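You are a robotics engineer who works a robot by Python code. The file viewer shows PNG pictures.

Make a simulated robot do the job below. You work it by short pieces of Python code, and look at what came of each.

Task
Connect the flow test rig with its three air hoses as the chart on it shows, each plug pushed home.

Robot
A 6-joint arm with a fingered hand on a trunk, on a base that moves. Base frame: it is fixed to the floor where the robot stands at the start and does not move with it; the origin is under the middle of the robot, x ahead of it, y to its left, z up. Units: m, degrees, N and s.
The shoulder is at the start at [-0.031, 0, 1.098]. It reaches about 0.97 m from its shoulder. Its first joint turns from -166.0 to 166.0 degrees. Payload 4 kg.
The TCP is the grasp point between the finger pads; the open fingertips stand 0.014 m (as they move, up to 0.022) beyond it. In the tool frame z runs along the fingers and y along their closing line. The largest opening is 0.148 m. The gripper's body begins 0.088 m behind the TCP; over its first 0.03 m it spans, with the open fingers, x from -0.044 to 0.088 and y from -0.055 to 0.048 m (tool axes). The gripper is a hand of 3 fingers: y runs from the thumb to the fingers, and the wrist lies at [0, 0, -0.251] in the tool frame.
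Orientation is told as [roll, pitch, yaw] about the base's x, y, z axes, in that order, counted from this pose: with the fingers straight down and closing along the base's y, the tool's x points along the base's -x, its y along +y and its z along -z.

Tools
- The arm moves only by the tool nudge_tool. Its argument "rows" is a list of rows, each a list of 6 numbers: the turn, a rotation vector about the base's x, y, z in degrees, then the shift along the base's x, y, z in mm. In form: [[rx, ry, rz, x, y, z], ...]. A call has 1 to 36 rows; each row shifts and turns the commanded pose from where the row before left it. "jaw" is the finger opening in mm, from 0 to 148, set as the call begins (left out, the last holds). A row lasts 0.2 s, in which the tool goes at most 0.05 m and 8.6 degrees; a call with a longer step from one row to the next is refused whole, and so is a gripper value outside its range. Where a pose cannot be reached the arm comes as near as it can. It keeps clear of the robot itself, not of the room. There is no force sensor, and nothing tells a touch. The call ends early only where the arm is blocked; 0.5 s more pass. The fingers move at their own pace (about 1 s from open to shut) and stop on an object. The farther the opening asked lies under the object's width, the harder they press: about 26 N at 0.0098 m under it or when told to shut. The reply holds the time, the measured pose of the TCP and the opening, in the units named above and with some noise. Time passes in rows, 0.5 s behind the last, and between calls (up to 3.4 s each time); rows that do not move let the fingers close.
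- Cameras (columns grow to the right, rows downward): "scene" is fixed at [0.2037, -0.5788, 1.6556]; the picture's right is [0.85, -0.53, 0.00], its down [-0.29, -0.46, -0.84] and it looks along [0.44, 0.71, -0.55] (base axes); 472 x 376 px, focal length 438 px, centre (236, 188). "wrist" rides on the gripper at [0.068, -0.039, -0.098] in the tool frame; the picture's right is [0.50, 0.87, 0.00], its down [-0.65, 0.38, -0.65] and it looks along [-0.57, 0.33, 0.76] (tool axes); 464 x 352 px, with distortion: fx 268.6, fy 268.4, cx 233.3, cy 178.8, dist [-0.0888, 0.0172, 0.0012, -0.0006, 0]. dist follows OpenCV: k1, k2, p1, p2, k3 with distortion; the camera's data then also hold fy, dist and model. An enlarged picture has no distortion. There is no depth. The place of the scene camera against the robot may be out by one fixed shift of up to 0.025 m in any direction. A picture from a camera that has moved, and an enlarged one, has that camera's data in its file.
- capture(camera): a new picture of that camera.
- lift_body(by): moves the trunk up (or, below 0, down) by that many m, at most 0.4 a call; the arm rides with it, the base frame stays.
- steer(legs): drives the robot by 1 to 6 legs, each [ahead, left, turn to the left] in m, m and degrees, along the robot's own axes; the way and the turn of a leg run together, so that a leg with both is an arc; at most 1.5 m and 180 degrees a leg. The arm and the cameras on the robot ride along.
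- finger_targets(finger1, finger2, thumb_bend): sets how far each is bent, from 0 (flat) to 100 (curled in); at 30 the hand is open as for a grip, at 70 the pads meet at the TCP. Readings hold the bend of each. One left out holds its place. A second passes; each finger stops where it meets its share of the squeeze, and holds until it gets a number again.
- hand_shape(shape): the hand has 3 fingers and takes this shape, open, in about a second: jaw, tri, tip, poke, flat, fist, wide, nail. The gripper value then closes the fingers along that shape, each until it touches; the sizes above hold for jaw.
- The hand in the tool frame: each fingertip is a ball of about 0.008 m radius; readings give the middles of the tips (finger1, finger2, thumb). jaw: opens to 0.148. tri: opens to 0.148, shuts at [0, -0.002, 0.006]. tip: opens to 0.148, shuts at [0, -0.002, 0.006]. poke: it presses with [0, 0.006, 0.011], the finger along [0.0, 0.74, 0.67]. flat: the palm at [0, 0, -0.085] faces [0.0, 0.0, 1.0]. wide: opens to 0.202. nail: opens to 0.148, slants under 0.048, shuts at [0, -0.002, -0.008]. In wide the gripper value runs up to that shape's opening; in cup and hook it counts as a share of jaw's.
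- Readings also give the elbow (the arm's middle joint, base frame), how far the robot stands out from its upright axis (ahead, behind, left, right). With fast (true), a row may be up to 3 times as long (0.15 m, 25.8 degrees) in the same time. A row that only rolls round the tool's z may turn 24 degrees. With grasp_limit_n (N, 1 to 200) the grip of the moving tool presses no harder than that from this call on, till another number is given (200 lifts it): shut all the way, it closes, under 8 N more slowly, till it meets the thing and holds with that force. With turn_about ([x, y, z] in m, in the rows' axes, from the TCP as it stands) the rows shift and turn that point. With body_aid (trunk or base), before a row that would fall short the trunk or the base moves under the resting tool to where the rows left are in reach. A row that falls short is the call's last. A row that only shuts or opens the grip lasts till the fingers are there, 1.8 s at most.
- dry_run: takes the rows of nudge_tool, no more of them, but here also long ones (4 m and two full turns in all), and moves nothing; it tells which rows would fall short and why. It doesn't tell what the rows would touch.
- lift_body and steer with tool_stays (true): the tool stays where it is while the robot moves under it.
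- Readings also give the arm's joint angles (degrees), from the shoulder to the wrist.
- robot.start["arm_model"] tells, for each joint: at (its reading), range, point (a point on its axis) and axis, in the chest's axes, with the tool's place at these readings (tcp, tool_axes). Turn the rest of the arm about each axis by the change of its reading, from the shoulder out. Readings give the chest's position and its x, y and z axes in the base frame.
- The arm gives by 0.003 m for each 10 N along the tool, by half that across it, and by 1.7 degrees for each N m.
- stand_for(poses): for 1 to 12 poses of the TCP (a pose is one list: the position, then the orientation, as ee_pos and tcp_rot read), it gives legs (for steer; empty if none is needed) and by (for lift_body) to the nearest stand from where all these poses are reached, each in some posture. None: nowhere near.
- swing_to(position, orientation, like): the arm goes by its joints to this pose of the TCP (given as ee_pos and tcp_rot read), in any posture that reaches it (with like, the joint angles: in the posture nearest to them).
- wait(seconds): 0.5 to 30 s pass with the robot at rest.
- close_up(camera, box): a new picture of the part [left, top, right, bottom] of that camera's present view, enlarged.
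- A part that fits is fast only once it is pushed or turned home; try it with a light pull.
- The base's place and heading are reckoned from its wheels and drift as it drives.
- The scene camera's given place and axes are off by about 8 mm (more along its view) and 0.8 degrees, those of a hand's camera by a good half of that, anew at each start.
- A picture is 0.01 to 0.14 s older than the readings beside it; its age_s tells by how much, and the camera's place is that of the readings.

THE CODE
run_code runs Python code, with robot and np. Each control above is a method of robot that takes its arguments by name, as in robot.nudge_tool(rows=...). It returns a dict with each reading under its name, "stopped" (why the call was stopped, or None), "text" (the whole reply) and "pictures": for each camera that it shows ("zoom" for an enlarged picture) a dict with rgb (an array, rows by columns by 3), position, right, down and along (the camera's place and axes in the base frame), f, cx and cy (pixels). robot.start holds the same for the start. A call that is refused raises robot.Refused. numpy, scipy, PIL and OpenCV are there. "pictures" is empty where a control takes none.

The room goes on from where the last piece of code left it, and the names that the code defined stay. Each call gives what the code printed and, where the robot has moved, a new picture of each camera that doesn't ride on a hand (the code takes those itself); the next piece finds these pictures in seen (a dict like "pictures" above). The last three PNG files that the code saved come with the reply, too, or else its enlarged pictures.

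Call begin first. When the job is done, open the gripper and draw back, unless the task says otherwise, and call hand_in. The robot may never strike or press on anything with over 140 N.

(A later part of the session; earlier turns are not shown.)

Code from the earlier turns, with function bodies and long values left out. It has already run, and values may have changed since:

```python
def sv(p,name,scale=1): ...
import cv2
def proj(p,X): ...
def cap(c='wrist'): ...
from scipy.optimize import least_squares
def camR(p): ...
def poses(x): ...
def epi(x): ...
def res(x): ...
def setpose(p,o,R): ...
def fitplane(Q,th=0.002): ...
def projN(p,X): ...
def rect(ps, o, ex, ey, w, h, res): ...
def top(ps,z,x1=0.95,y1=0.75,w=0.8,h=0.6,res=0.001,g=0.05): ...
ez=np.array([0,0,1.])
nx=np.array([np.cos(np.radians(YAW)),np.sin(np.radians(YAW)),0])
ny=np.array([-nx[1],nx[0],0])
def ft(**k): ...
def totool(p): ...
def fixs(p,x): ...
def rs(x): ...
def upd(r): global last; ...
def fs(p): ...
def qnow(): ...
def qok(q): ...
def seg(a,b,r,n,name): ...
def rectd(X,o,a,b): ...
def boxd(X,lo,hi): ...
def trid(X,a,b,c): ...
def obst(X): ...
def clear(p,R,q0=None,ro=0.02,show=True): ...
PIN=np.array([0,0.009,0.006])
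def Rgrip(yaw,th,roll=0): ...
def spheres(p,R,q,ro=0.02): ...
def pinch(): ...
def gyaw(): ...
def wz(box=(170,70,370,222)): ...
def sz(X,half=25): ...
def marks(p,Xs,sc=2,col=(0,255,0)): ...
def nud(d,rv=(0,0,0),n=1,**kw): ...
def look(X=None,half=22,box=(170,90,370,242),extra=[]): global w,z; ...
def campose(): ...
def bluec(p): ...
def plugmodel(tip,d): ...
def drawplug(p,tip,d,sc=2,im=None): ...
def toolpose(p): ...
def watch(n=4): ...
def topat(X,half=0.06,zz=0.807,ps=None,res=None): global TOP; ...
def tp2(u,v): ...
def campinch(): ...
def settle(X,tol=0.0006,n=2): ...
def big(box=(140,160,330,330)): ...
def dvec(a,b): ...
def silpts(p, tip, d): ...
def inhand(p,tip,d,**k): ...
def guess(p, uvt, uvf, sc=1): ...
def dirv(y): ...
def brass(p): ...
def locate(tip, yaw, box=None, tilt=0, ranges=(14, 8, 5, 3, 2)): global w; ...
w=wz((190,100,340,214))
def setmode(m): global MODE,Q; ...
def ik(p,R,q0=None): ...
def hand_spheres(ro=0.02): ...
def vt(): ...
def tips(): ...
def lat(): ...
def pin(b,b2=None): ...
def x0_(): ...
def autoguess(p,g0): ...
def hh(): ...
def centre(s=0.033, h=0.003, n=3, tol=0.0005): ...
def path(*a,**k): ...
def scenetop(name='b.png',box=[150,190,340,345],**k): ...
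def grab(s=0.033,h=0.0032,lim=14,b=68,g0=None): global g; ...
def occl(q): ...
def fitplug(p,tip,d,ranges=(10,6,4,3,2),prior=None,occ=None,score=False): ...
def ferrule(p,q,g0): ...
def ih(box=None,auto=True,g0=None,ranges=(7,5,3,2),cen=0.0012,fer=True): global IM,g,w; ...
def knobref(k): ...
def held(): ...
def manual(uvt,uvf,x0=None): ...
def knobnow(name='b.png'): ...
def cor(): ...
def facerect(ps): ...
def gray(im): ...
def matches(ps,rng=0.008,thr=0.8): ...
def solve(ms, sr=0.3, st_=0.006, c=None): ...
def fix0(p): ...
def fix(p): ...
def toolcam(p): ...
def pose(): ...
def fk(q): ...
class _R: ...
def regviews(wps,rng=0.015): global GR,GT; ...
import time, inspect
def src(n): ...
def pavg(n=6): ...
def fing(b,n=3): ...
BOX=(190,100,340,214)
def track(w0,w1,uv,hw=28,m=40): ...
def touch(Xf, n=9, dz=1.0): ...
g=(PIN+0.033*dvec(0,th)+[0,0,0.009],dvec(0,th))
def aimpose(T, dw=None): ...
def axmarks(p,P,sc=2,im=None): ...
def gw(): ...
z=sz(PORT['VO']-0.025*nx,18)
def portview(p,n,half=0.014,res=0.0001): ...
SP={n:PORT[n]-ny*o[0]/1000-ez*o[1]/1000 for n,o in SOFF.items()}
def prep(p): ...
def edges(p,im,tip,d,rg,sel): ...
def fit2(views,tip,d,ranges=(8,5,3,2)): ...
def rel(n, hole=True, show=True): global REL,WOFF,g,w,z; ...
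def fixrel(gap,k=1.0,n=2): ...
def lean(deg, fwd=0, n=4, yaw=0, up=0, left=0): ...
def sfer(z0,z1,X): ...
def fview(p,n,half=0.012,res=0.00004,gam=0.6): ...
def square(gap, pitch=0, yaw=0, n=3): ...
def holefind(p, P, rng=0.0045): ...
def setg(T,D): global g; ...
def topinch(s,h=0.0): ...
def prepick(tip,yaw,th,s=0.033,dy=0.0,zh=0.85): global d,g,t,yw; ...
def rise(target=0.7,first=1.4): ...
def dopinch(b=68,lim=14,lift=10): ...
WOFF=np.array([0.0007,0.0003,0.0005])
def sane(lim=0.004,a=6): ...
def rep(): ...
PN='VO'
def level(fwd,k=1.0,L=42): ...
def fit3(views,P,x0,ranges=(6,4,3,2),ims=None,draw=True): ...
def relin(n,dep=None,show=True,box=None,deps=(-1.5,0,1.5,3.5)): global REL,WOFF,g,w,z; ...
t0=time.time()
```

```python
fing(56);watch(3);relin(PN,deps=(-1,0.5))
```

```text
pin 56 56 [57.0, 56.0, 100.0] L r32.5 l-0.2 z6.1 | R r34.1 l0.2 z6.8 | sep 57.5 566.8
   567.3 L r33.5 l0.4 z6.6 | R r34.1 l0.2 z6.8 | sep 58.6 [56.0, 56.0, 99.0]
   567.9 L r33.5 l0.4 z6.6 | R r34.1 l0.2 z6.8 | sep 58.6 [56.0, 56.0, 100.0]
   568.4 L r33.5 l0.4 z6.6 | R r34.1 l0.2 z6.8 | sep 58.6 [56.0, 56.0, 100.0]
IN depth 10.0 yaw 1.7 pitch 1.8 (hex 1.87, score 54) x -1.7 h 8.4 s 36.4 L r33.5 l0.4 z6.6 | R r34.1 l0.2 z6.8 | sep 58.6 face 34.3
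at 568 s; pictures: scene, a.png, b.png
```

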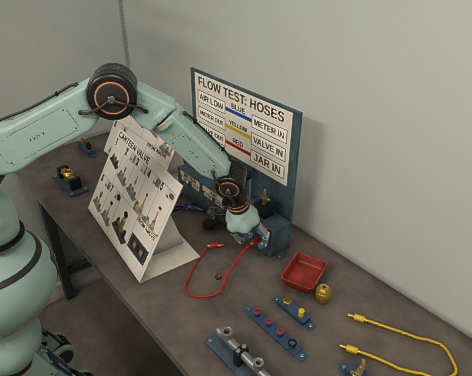

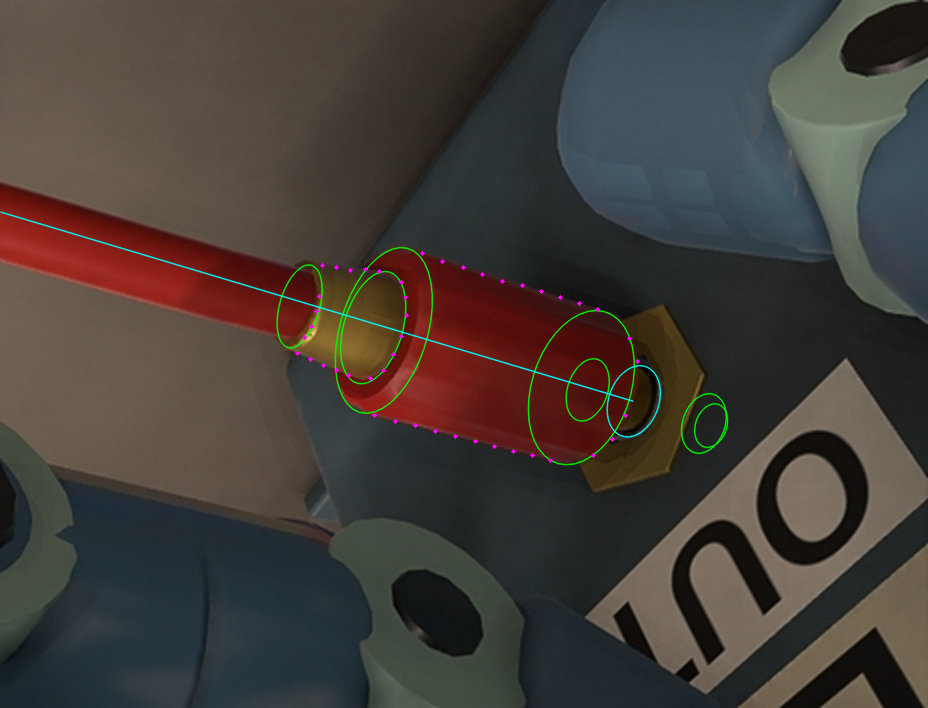

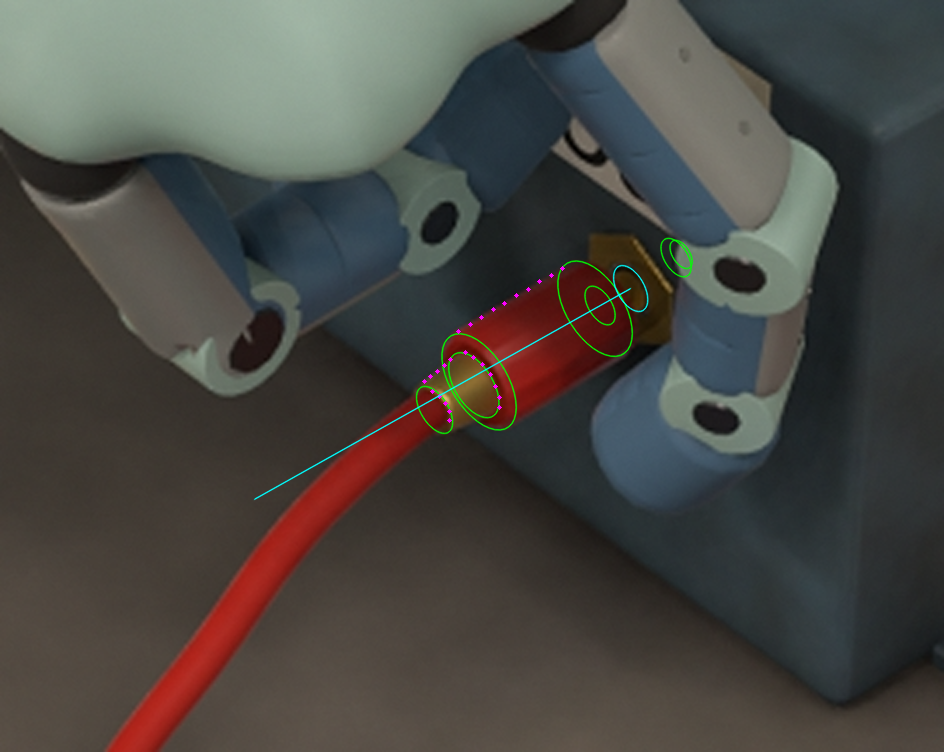

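```python
T0,D0=REL['t'].copy(),REL['d'].copy()
fing(62)
def place(s,h=5.0,x=-1.0):
    # pinch s behind the tip, h (two-camera measure) above the axis
    t_,d_=g;p,R=pose();dn=np.cross(np.array([1.,0,0]),d_)
    e=R@(t_-s*d_-h/1000*dn-PIN-[x/1000,0,0]);print('  move',(e*1000).round(1));nud(e*1000,n=2)
place(0.033,5.0);pin(64.5);relin(PN,deps=(0,),show=False)
pin(65.5);pin(68);relin(PN,deps=(0,))
```

```text
pin 62 62 [62.0, 62.0, 100.0] L r23.0 l-0.5 z6.0 | R r22.5 l0.5 z5.7 | sep 38.9 569.2
  move [11.2  1.2 -2.1]
pin 64.5 64.5 [64.0, 64.0, 100.0] L r19.1 l0.1 z6.6 | R r19.1 l-0.7 z6.1 | sep 33.5 570.9
IN depth 10.1 yaw 1.6 pitch 2.1 (hex 1.40, score 41) x -1.5 h 5.1 s 32.9 L r19.1 l0.1 z6.6 | R r19.1 l-0.7 z6.1 | sep 33.5 face 23.3
pin 65.5 65.5 [65.0, 65.0, 100.0] L r17.6 l-0.6 z5.8 | R r16.5 l0.0 z5.9 | sep 29.3 571.8
pin 68 68 [66.0, 66.0, 99.0] L r14.8 l0.2 z8.2 | R r13.5 l-1.0 z7.4 | sep 25.1 572.9
IN depth 10.1 yaw 0.8 pitch 3.4 (hex 1.00, score 36) x -1.5 h 5.2 s 34.5 L r14.8 l0.2 z8.2 | R r13.5 l-1.0 z7.4 | sep 25.1 face 22.9
at 573 s; pictures: scene, a.png, b.png
```

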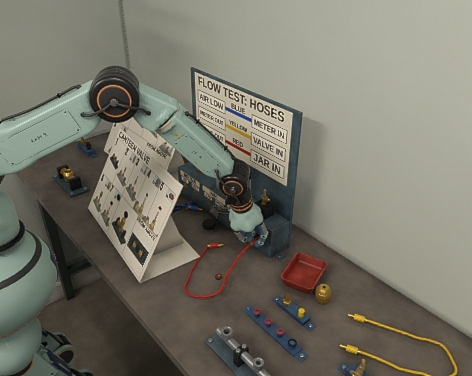

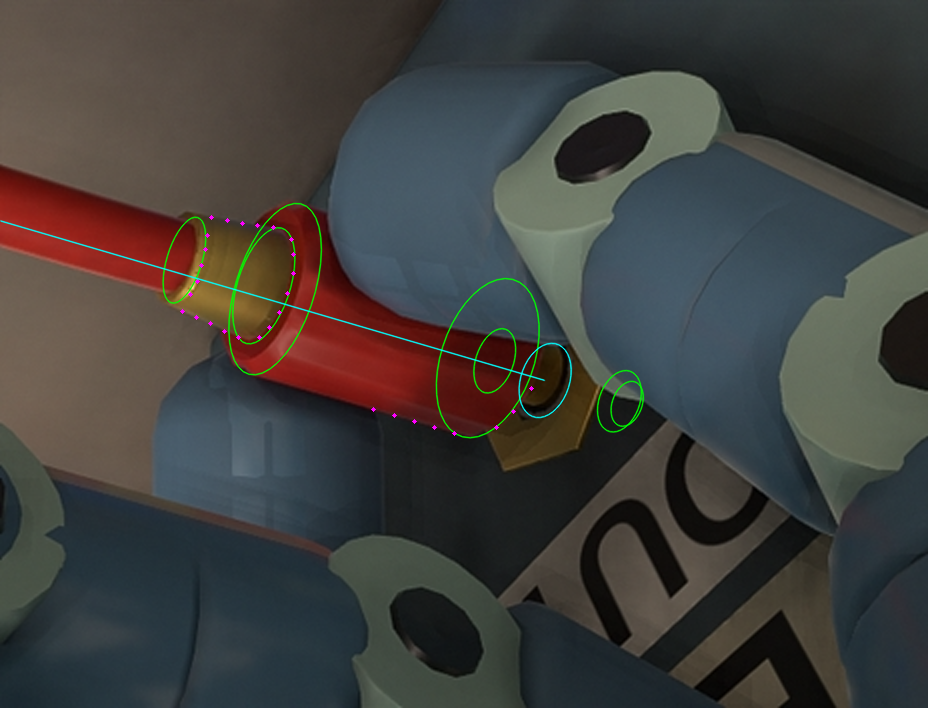

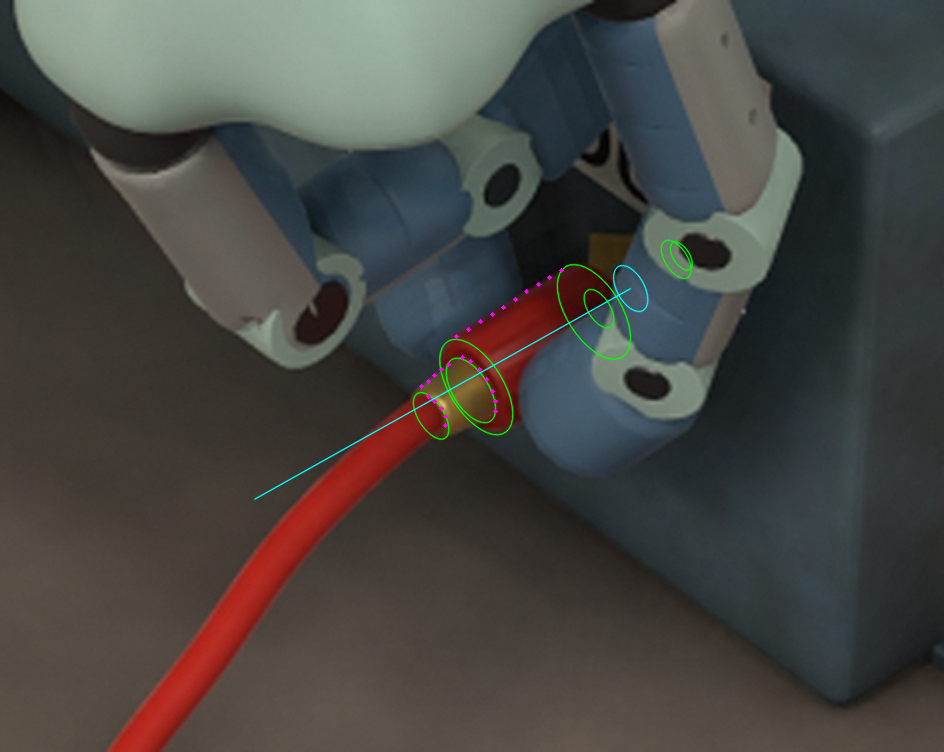

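```python
nud(1.4*ez)
Pq=SP[PN]-0.03*nx;z0=sz(Pq,18);Xf=REL['t']-0.043*REL['d'];p,R=toolpose(w);Xh=p+WOFF+R@np.array([-0.0105,-0.027,-0.031])
print(proj(z0,Xh))
for k in range(5):
    nud(-1.5*nx);z1=sz(Pq,18);a=sfer(z0,z1,Xf);print('cmd',-1.5*(k+1),'plug',a,'hand',sfer(z0,z1,Xh),lat())
    if a[0][0]<-1.5:break
relin(PN,deps=(-3,-1.5,0))
```

```text
[158.6949 172.1625]
cmd -1.5 plug (array([0.02, 0.2 ]), 0.99) hand (array([-0.9 ,  0.59]), 0.99) L r13.7 l-0.6 z8.3 | R r14.8 l-1.6 z8.0 | sep 25.2
cmd -3.0 plug (array([ 0.21, -0.17]), 0.98) hand (array([-2.85, -0.27]), 0.99) L r14.4 l-1.2 z8.1 | R r15.7 l1.4 z7.6 | sep 24.8
cmd -4.5 plug (array([ 0.  , -0.11]), 0.97) hand (array([-4.38,  0.28]), 0.98) L r14.4 l-1.2 z8.1 | R r15.7 l1.4 z7.6 | sep 24.8
cmd -6.0 plug (array([ 0.13, -0.28]), 0.96) hand (array([-4.93,  0.11]), 0.98) L r14.7 l-1.6 z7.7 | R r14.6 l2.7 z7.9 | sep 23.2
cmd -7.5 plug (array([-0.19, -0.2 ]), 0.93) hand (array([-7.44,  0.17]), 0.98) L r14.7 l-1.6 z7.7 | R r14.6 l2.7 z7.9 | sep 23.2
IN depth 9.9 yaw 1.3 pitch 3.7 (hex 0.92, score 36) x -1.6 h 6.2 s 37.2 L r14.7 l-1.6 z7.7 | R r14.6 l2.7 z7.9 | sep 23.2 face 28.2
at 576 s; pictures: scene, a.png, b.png
```

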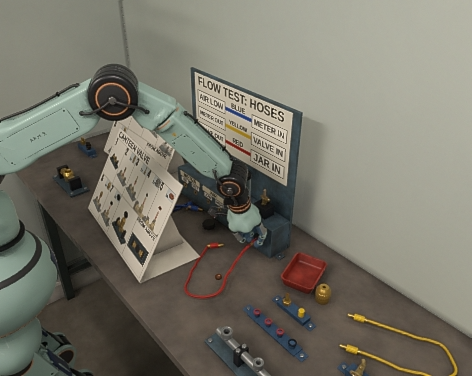

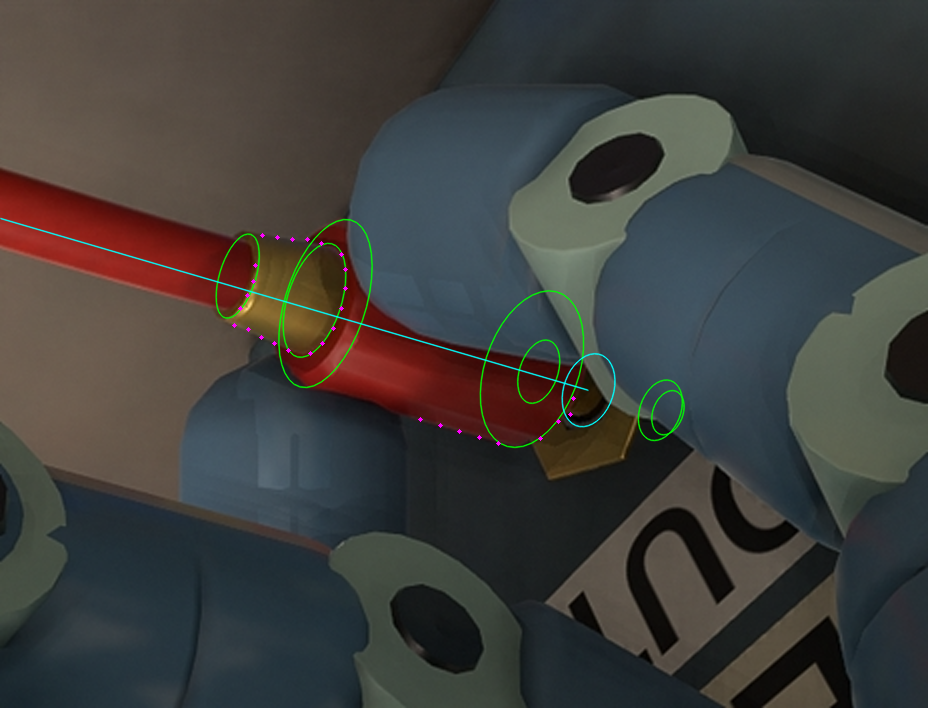

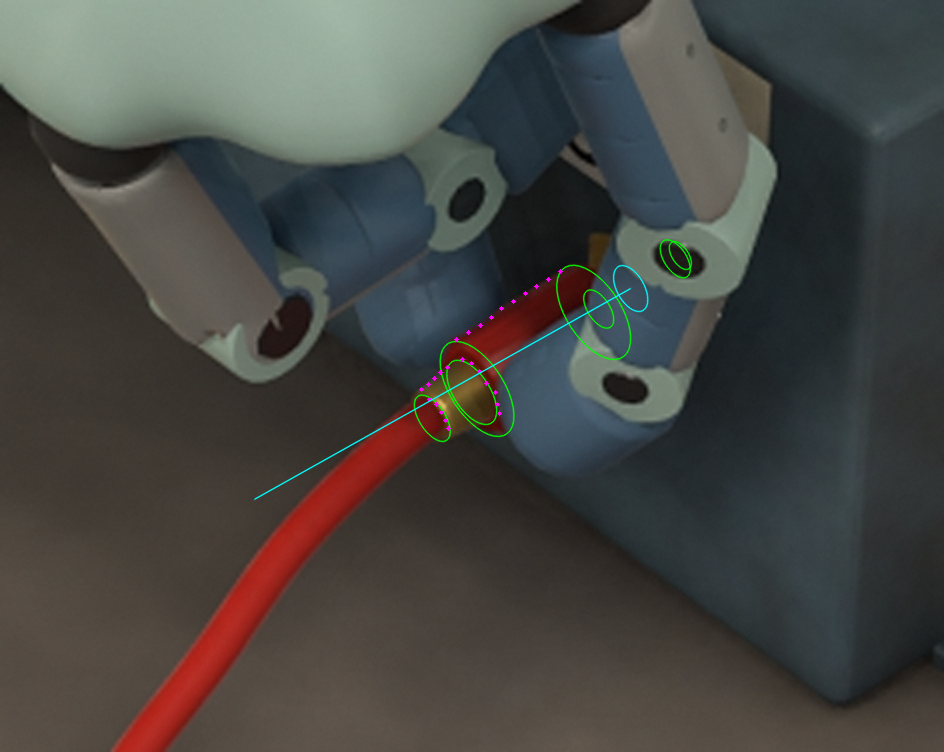

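```python
T0,D0=REL['t'].copy(),REL['d'].copy()
nud(2*nx);fing(62);setg(T0,D0);place(0.047,3.8,x=-1.2);pin(66);relin(PN,deps=(0,),show=False)
nud([0,0,0],grasp_limit_n=40);pin(68.4);relin(PN,deps=(0,))
```

```text
pin 62 62 [62.0, 62.0, 99.0] L r22.7 l-0.4 z6.5 | R r23.1 l1.4 z6.2 | sep 38.8 577.5
  move [-9.1 -1.2 -4.2]
pin 66 66 [66.0, 66.0, 100.0] L r14.8 l0.1 z6.4 | R r15.2 l0.8 z6.4 | sep 25.7 579.3
IN depth 9.7 yaw 1.2 pitch 2.9 (hex 1.10, score 42) x -1.7 h 2.8 s 48.3 L r14.8 l0.1 z6.4 | R r15.2 l0.8 z6.4 | sep 25.7 face 37.6
pin 68.4 68.4 [68.0, 68.0, 100.0] L r12.3 l0.7 z6.5 | R r10.8 l-0.8 z5.8 | sep 20.8 580.9
IN depth 9.8 yaw 0.4 pitch 2.4 (hex 0.93, score 37) x -1.7 h 2.0 s 50.7 L r12.3 l0.7 z6.5 | R r10.8 l-0.8 z5.8 | sep 20.8 face 37.2
at 581 s; pictures: scene, a.png, b.png
```

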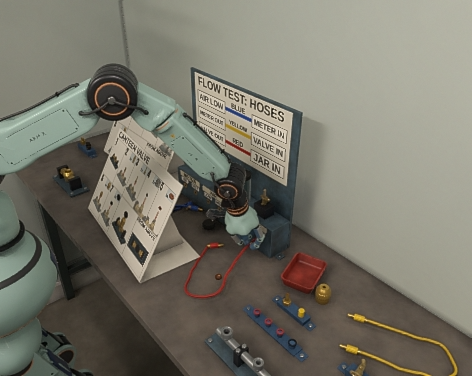

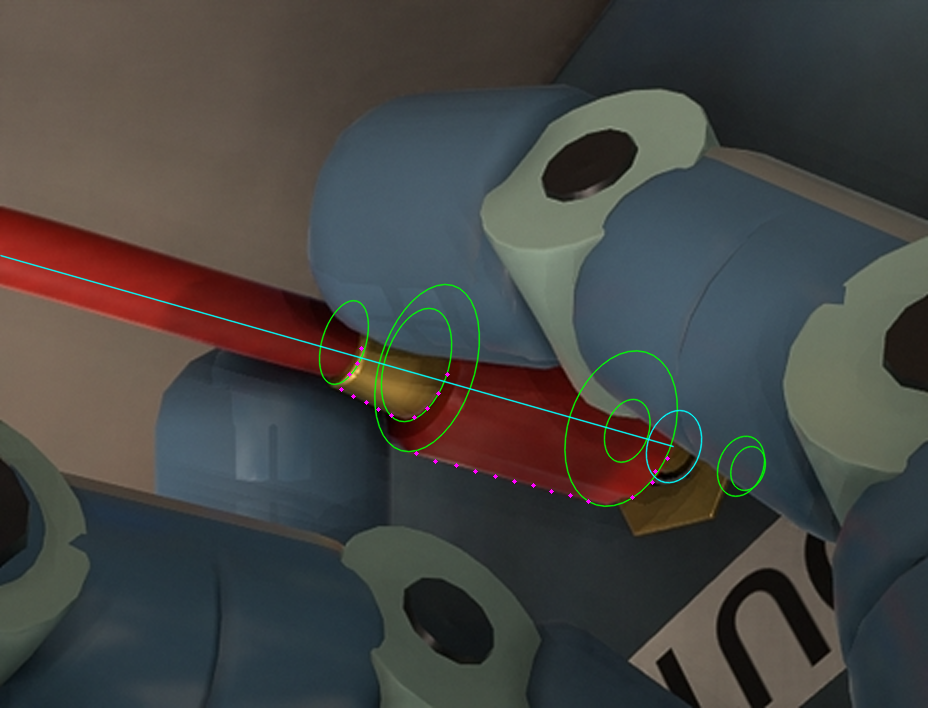

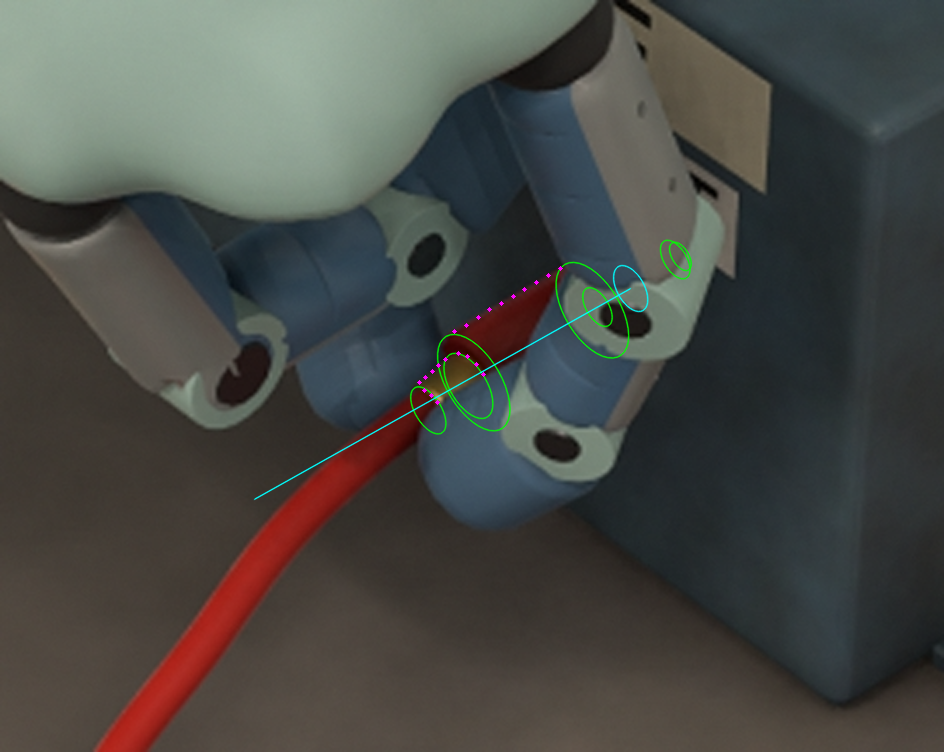

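```python
nud(3*nx+2.5*ez+0.3*ny,n=2);relin(PN,deps=(0,),show=False)
nud(3*nx+0.3*ez,n=2);relin(PN,deps=(0,1.5),show=False)
nud(2*nx+0.3*ez,n=2);relin(PN,deps=(0,1.5,4),show=False)
upd(robot.wait(seconds=3));relin(PN,deps=(0,1.5,4))
```

```text
IN depth 9.9 yaw 1.0 pitch 1.5 (hex 0.85, score 36) x -1.0 h 2.9 s 49.8 L r10.6 l1.2 z6.1 | R r12.1 l-2.0 z5.9 | sep 21.3 face 35.4
IN depth 10.0 yaw 0.9 pitch 0.2 (hex 0.84, score 34) x -1.3 h 1.6 s 48.9 L r10.5 l3.0 z6.0 | R r10.3 l-3.3 z6.3 | sep 21.2 face 32.6
IN depth 10.0 yaw 1.4 pitch -0.1 (hex 0.80, score 34) x -0.9 h 1.3 s 48.4 L r9.5 l3.4 z6.5 | R r10.4 l-4.3 z6.1 | sep 21.1 face 31.4
IN depth 9.9 yaw 1.5 pitch 0.1 (hex 0.83, score 34) x -0.9 h 1.3 s 48.3 L r9.5 l3.4 z6.5 | R r10.4 l-4.3 z6.1 | sep 21.1 face 31.4
at 586 s; pictures: scene, a.png, b.png
```

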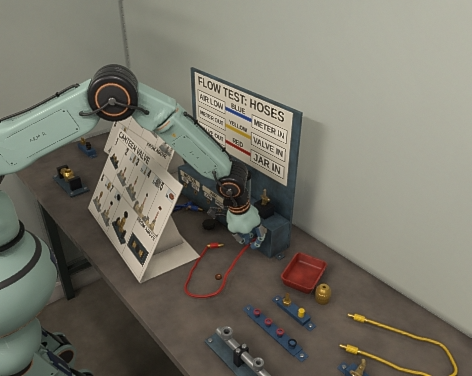

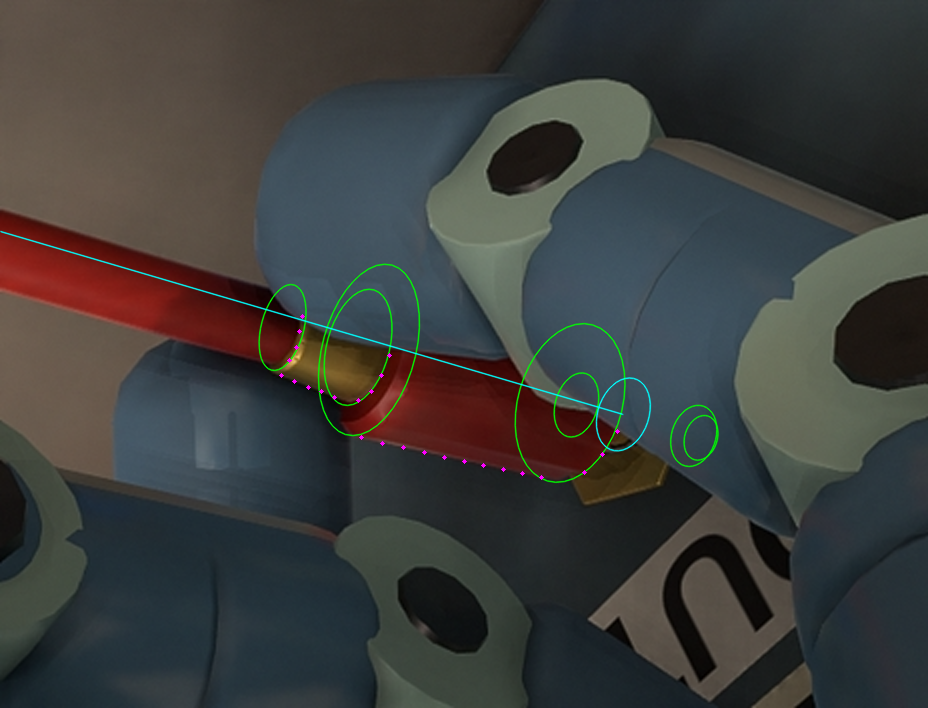

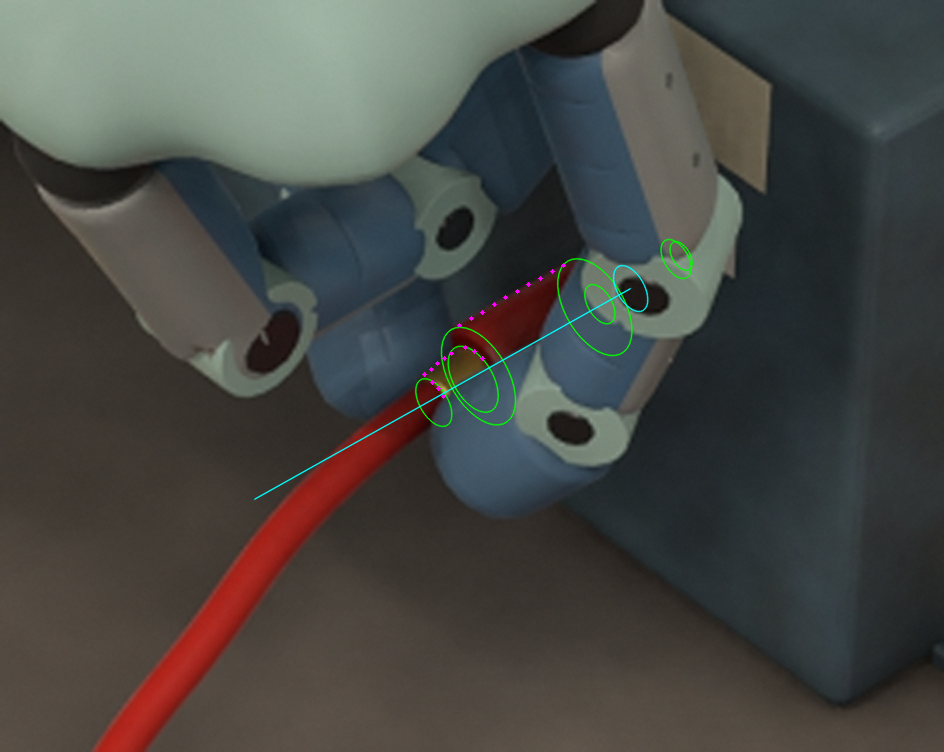

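```python
def lastrel(): print('      off left %.1f up %.1f'%(REL['left']*1e3,REL['up']*1e3), 'ferrule off', (((REL['t']-0.045*REL['d'])-SP[PN])@np.c_[ny,ez]*1e3).round(1))
lastrel()
for dv in [-0.9*ez+0.6*ny,-0.9*ez,-0.9*ez]:
    nud(dv);relin(PN,deps=(0,2.5,5.5));lastrel()
    if -REL['gap']>0.0115 or np.linalg.norm(vt()[0]-vt()[1])>0.025:break
```

```text
off left 0.1 up 0.5 ferrule off [-0.9  0.4]
IN depth 10.0 yaw 0.6 pitch 1.7 (hex 0.89, score 35) x -1.7 h 2.8 s 49.2 L r9.7 l3.8 z5.0 | R r10.4 l-4.3 z6.1 | sep 21.5 face 32.0
      off left 0.1 up 0.7 ferrule off [-0.3 -0.5]
IN depth 10.0 yaw -0.1 pitch 1.9 (hex 0.94, score 35) x -1.7 h 2.8 s 48.8 L r9.7 l3.8 z5.0 | R r10.2 l-4.1 z4.8 | sep 21.2 face 31.4
      off left 0.2 up 0.3 ferrule off [ 0.3 -1.1]
IN depth 10.1 yaw 0.4 pitch 2.7 (hex 0.89, score 33) x -2.3 h 4.3 s 50.3 L r8.9 l3.3 z4.5 | R r10.2 l-4.1 z4.8 | sep 20.2 face 32.9
      off left 0.3 up 0.1 ferrule off [ 0.1 -1.7]
at 587 s; pictures: scene, a.png, b.png
```

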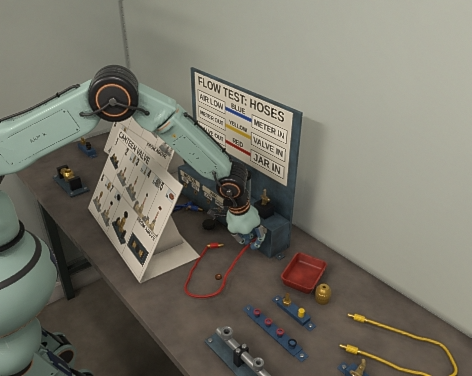

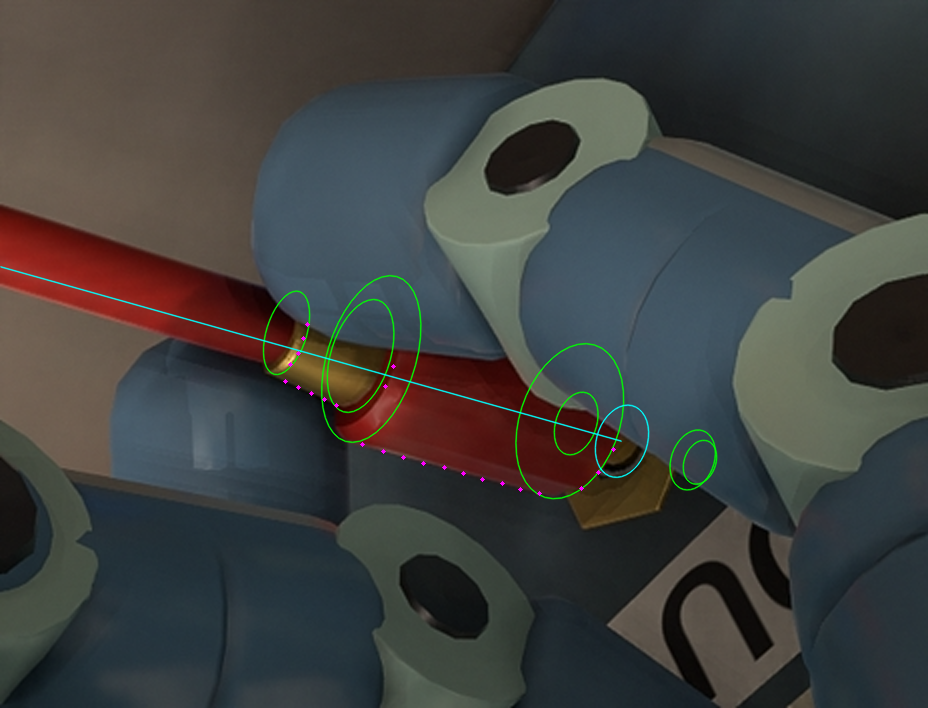

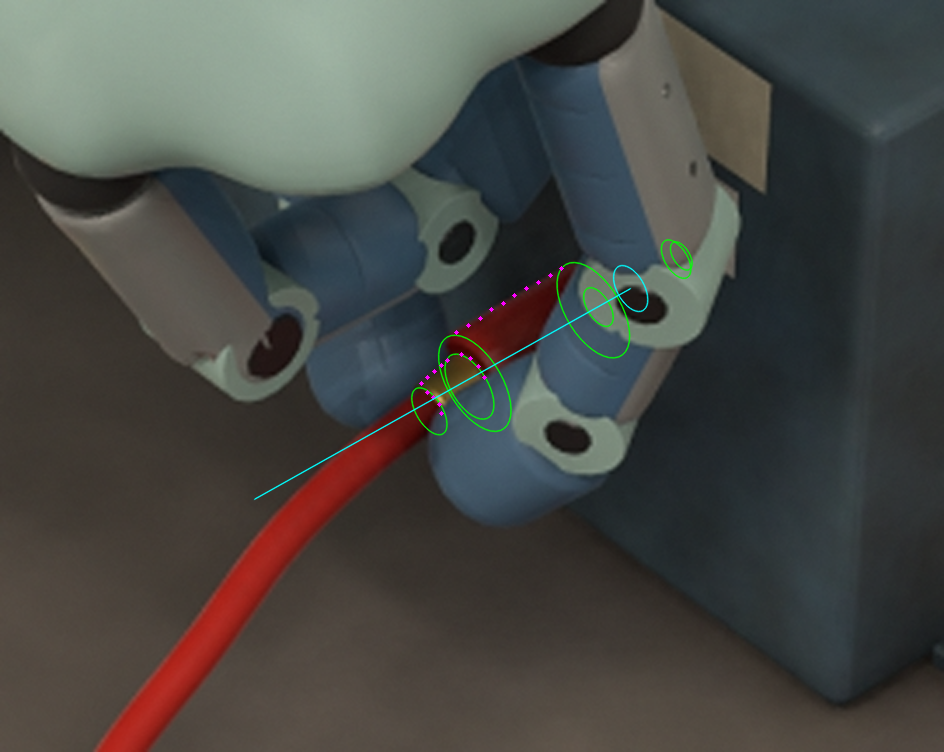

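```python
nud(0.8*ez-0.5*ny);pin(70.5);relin(PN,deps=(0,2.5,5.5));lastrel()
for k in range(2):
    nud(2*nx+0.4*ez);relin(PN,deps=(0,2.5,5.5));lastrel()
    if -REL['gap']>0.0115 or np.linalg.norm(vt()[0]-vt()[1])>0.024:break
```

```text
pin 70.5 70.5 [68.0, 68.0, 100.0] L r10.3 l2.2 z7.7 | R r10.1 l-1.8 z6.5 | sep 19.6 588.5
IN depth 10.2 yaw -0.4 pitch 4.0 (hex 0.85, score 34) x -1.1 h 2.4 s 48.3 L r10.3 l2.2 z7.7 | R r10.1 l-1.8 z6.5 | sep 19.6 face 32.9
      off left 0.3 up 0.3 ferrule off [ 0.6 -2.5]
IN depth 10.6 yaw -0.2 pitch 3.4 (hex 0.85, score 33) x -1.0 h 2.0 s 47.7 L r10.3 l2.2 z7.7 | R r10.1 l-1.8 z6.5 | sep 19.6 face 32.0
      off left 0.4 up 0.3 ferrule off [ 0.5 -2.1]
IN depth 11.5 yaw -0.0 pitch 2.7 (hex 0.83, score 33) x -0.7 h 1.4 s 47.0 L r10.3 l2.2 z7.7 | R r9.7 l-1.8 z6.4 | sep 19.3 face 30.3
      off left 0.4 up 0.1 ferrule off [ 0.4 -1.7]
at 589 s; pictures: scene, a.png, b.png
```

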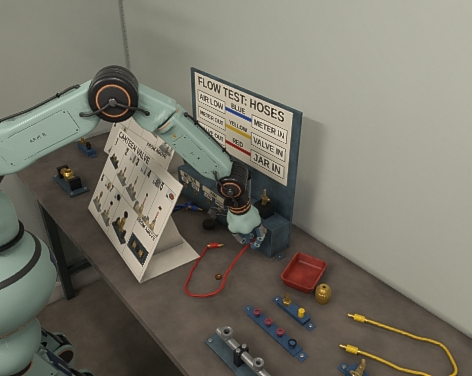

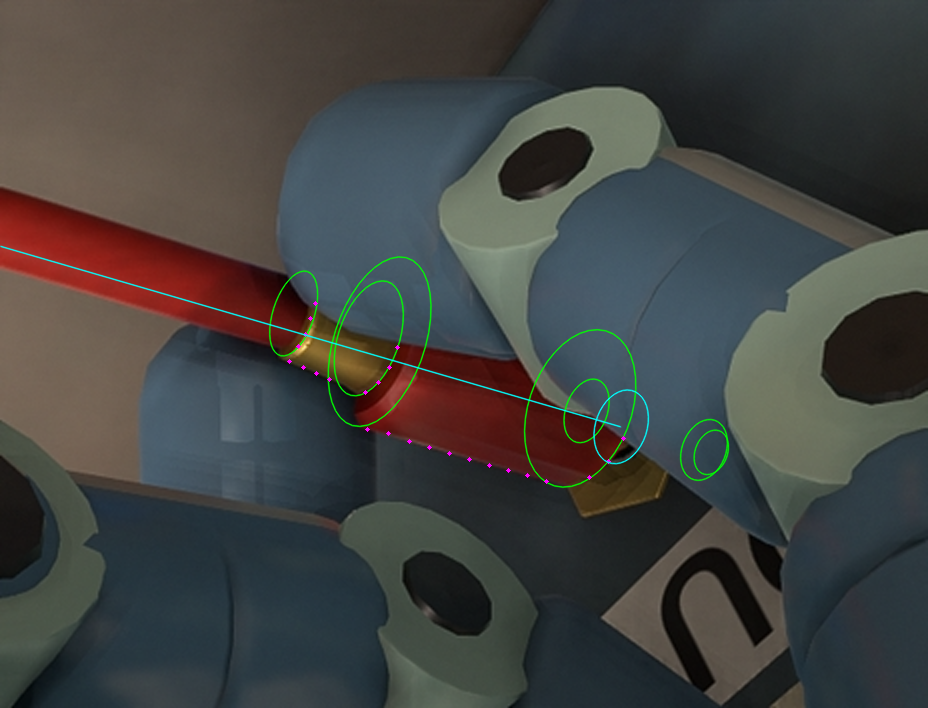

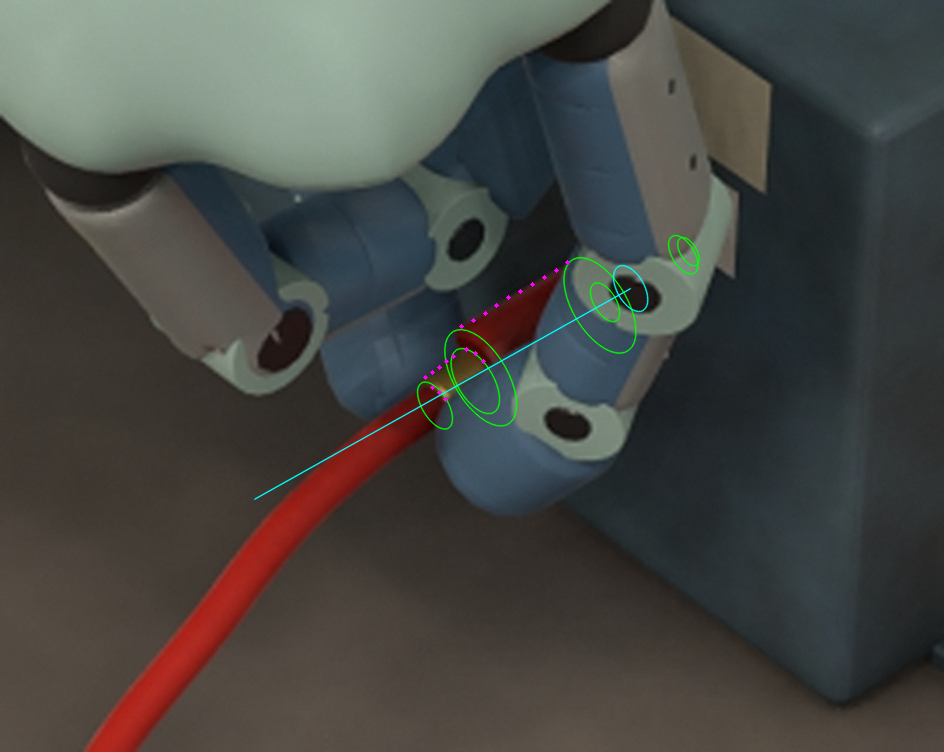

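```python
for k in range(3):
    d0=-REL['gap']*1e3
    nud(1.5*nx+min(0.8,0.25*(REL['pitch']-0.5))*ez);relin(PN,deps=(0,1.5,3,4.5));lastrel()
    if -REL['gap']>0.0150 or np.linalg.norm(vt()[0]-vt()[1])>0.024:break
```

```text
IN depth 15.6 yaw -0.9 pitch 1.4 (hex 0.87, score 28) x -1.1 h 1.9 s 47.5 L r10.3 l2.2 z7.7 | R r9.7 l-1.8 z6.4 | sep 19.3 face 26.7
      off left 0.3 up 0.2 ferrule off [ 0.9 -0.7]
at 590 s; pictures: scene, a.png, b.png
```

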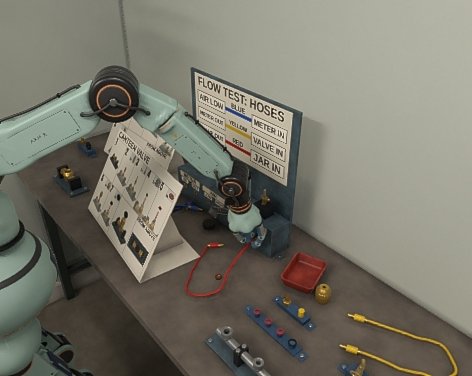

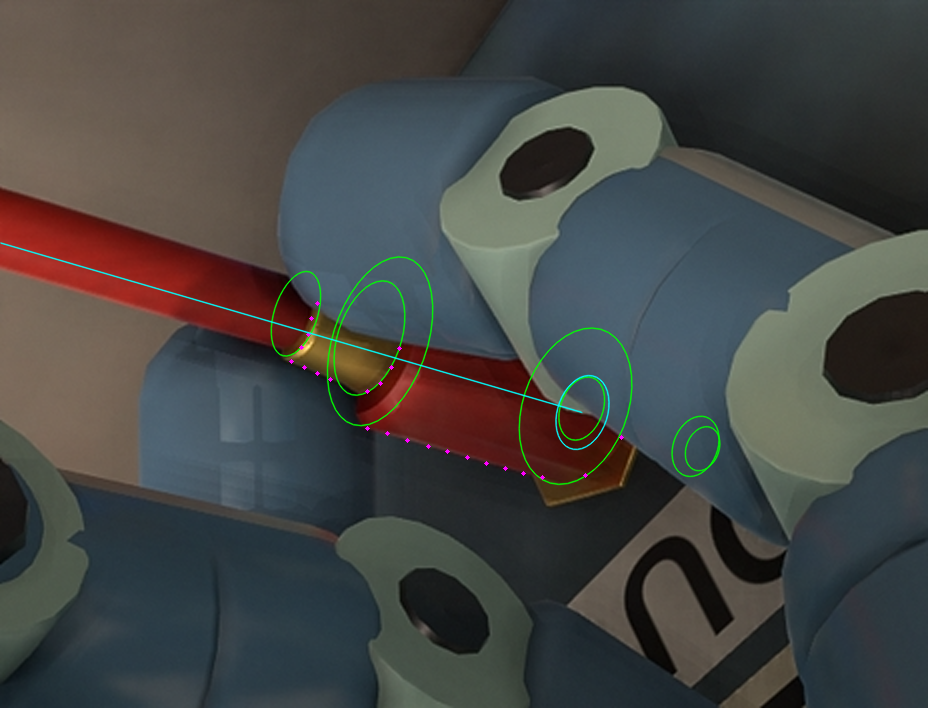

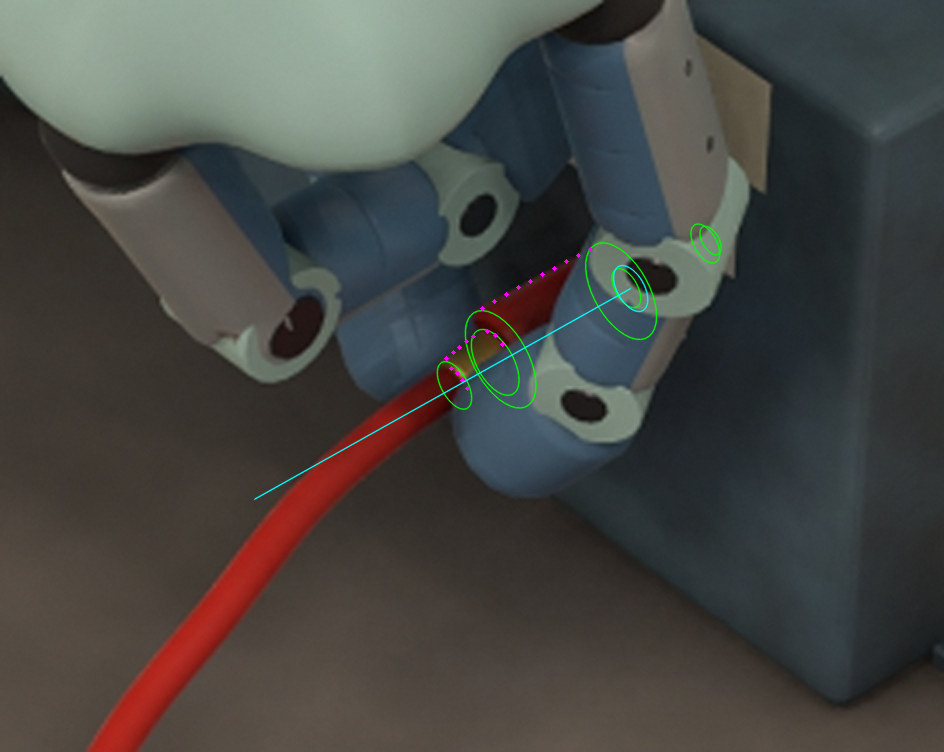

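```python
nud(2.5*nx,n=2);relin(PN,deps=(0,1),show=False);lastrel()
nud(-5*nx,n=3);relin(PN,deps=(-1,0),show=False);lastrel()
nud(-2.5*nx,n=2);relin(PN,deps=(-3,-1.5,0));lastrel()
```

```text
IN depth 16.0 yaw -0.9 pitch 1.5 (hex 0.93, score 28) x -1.4 h 2.4 s 47.6 L r10.5 l2.7 z6.3 | R r9.7 l-1.8 z6.4 | sep 19.7 face 26.0
      off left 0.4 up 0.1 ferrule off [ 1.  -0.9]
IN depth 15.9 yaw -0.5 pitch 1.7 (hex 0.90, score 30) x -1.6 h 1.9 s 47.4 L r12.2 l-0.2 z8.2 | R r10.1 l-0.1 z7.1 | sep 19.4 face 28.8
      off left 0.5 up 0.3 ferrule off [ 0.8 -0.8]
IN depth 16.1 yaw -0.4 pitch 1.8 (hex 0.87, score 27) x -1.4 h 2.0 s 47.7 L r12.1 l-0.8 z7.7 | R r11.0 l2.1 z8.1 | sep 18.6 face 30.2
      off left 0.3 up 0.2 ferrule off [ 0.6 -0.9]
at 592 s; pictures: scene, a.png, b.png
```

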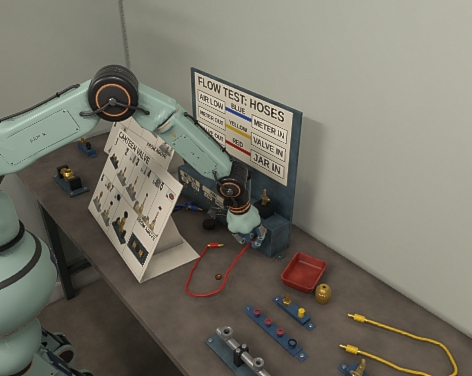

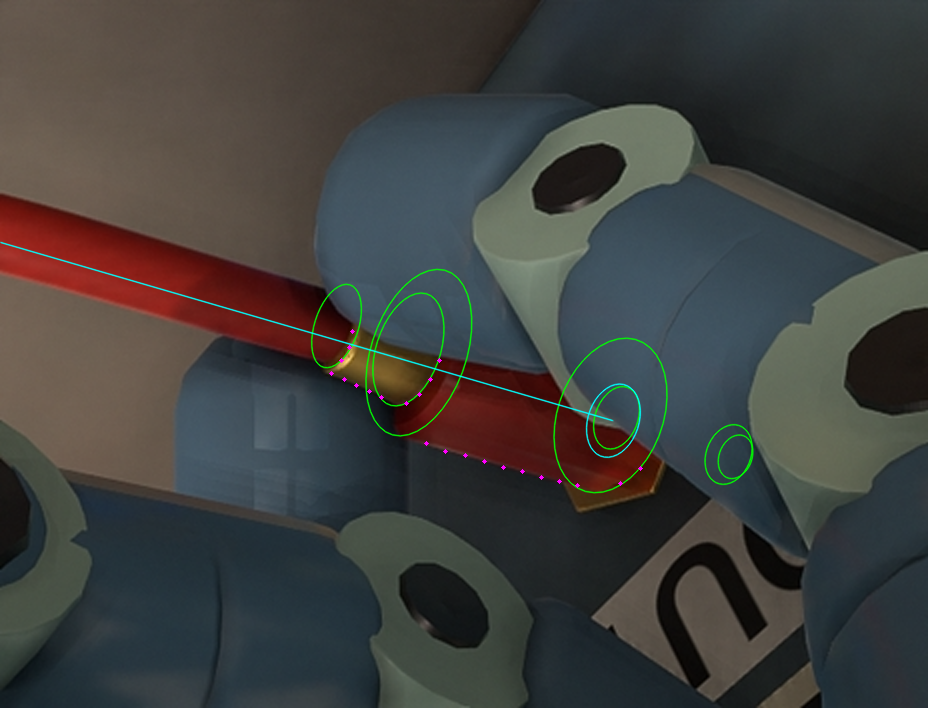

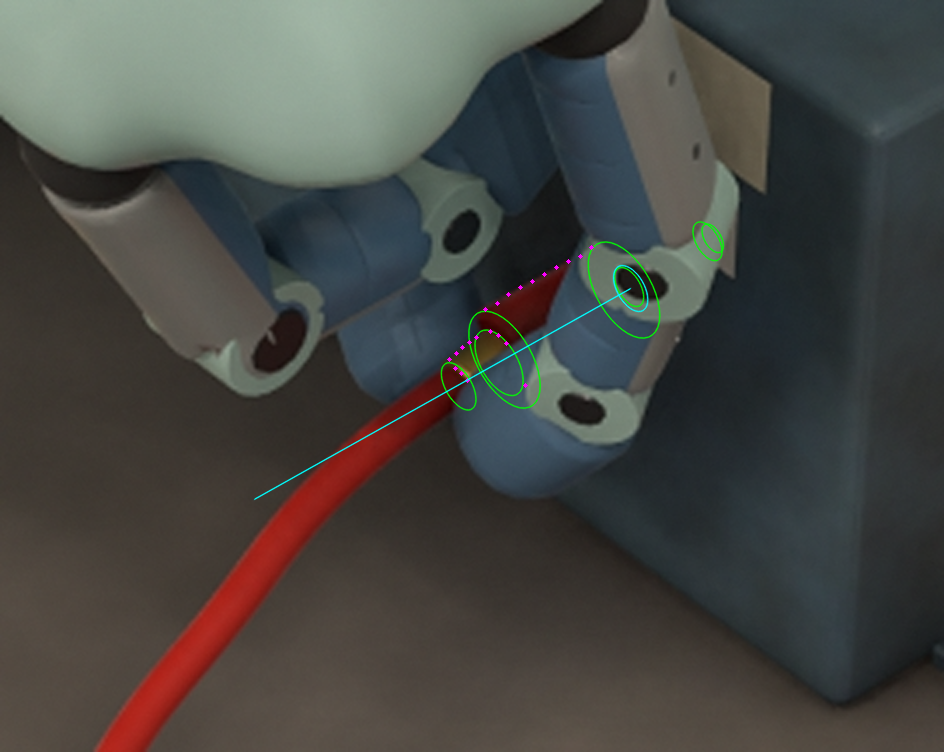

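```python
nud(2*nx,grasp_limit_n=14);fing(60);relin(PN,deps=(0,),show=False)
nud(-8*nx+35*ez,n=3)
path([([0.73,0.26,0.91],Rgrip(8,8))])
sv(sz(SP['VO']-0.02*nx,14),'a.png',2);scenetop();sv(cap(),'c.png',2)
```

```text
pin 60 60 [60.0, 60.0, 100.0] L r25.4 l-0.7 z6.4 | R r25.7 l-0.2 z5.9 | sep 44.1 594.1
IN depth 15.4 yaw 0.9 pitch 1.1 (hex 1.88, score 50) x -0.4 h 4.5 s 38.6 L r25.4 l-0.7 z6.4 | R r25.7 l-0.2 z5.9 | sep 44.1 face 27.2
rows 2 q end [ 30.  43.  89.  11.  37. -36.]  {'rigbox': (36, 'finger')}
pinch [0.7297 0.2593 0.911 ] yaw 8.2 j [30.4, 42.8, 0.0, 89.7, 10.8, 36.6, -36.7] t 596.0
at 596 s; pictures: scene, a.png, b.png, c.png
```

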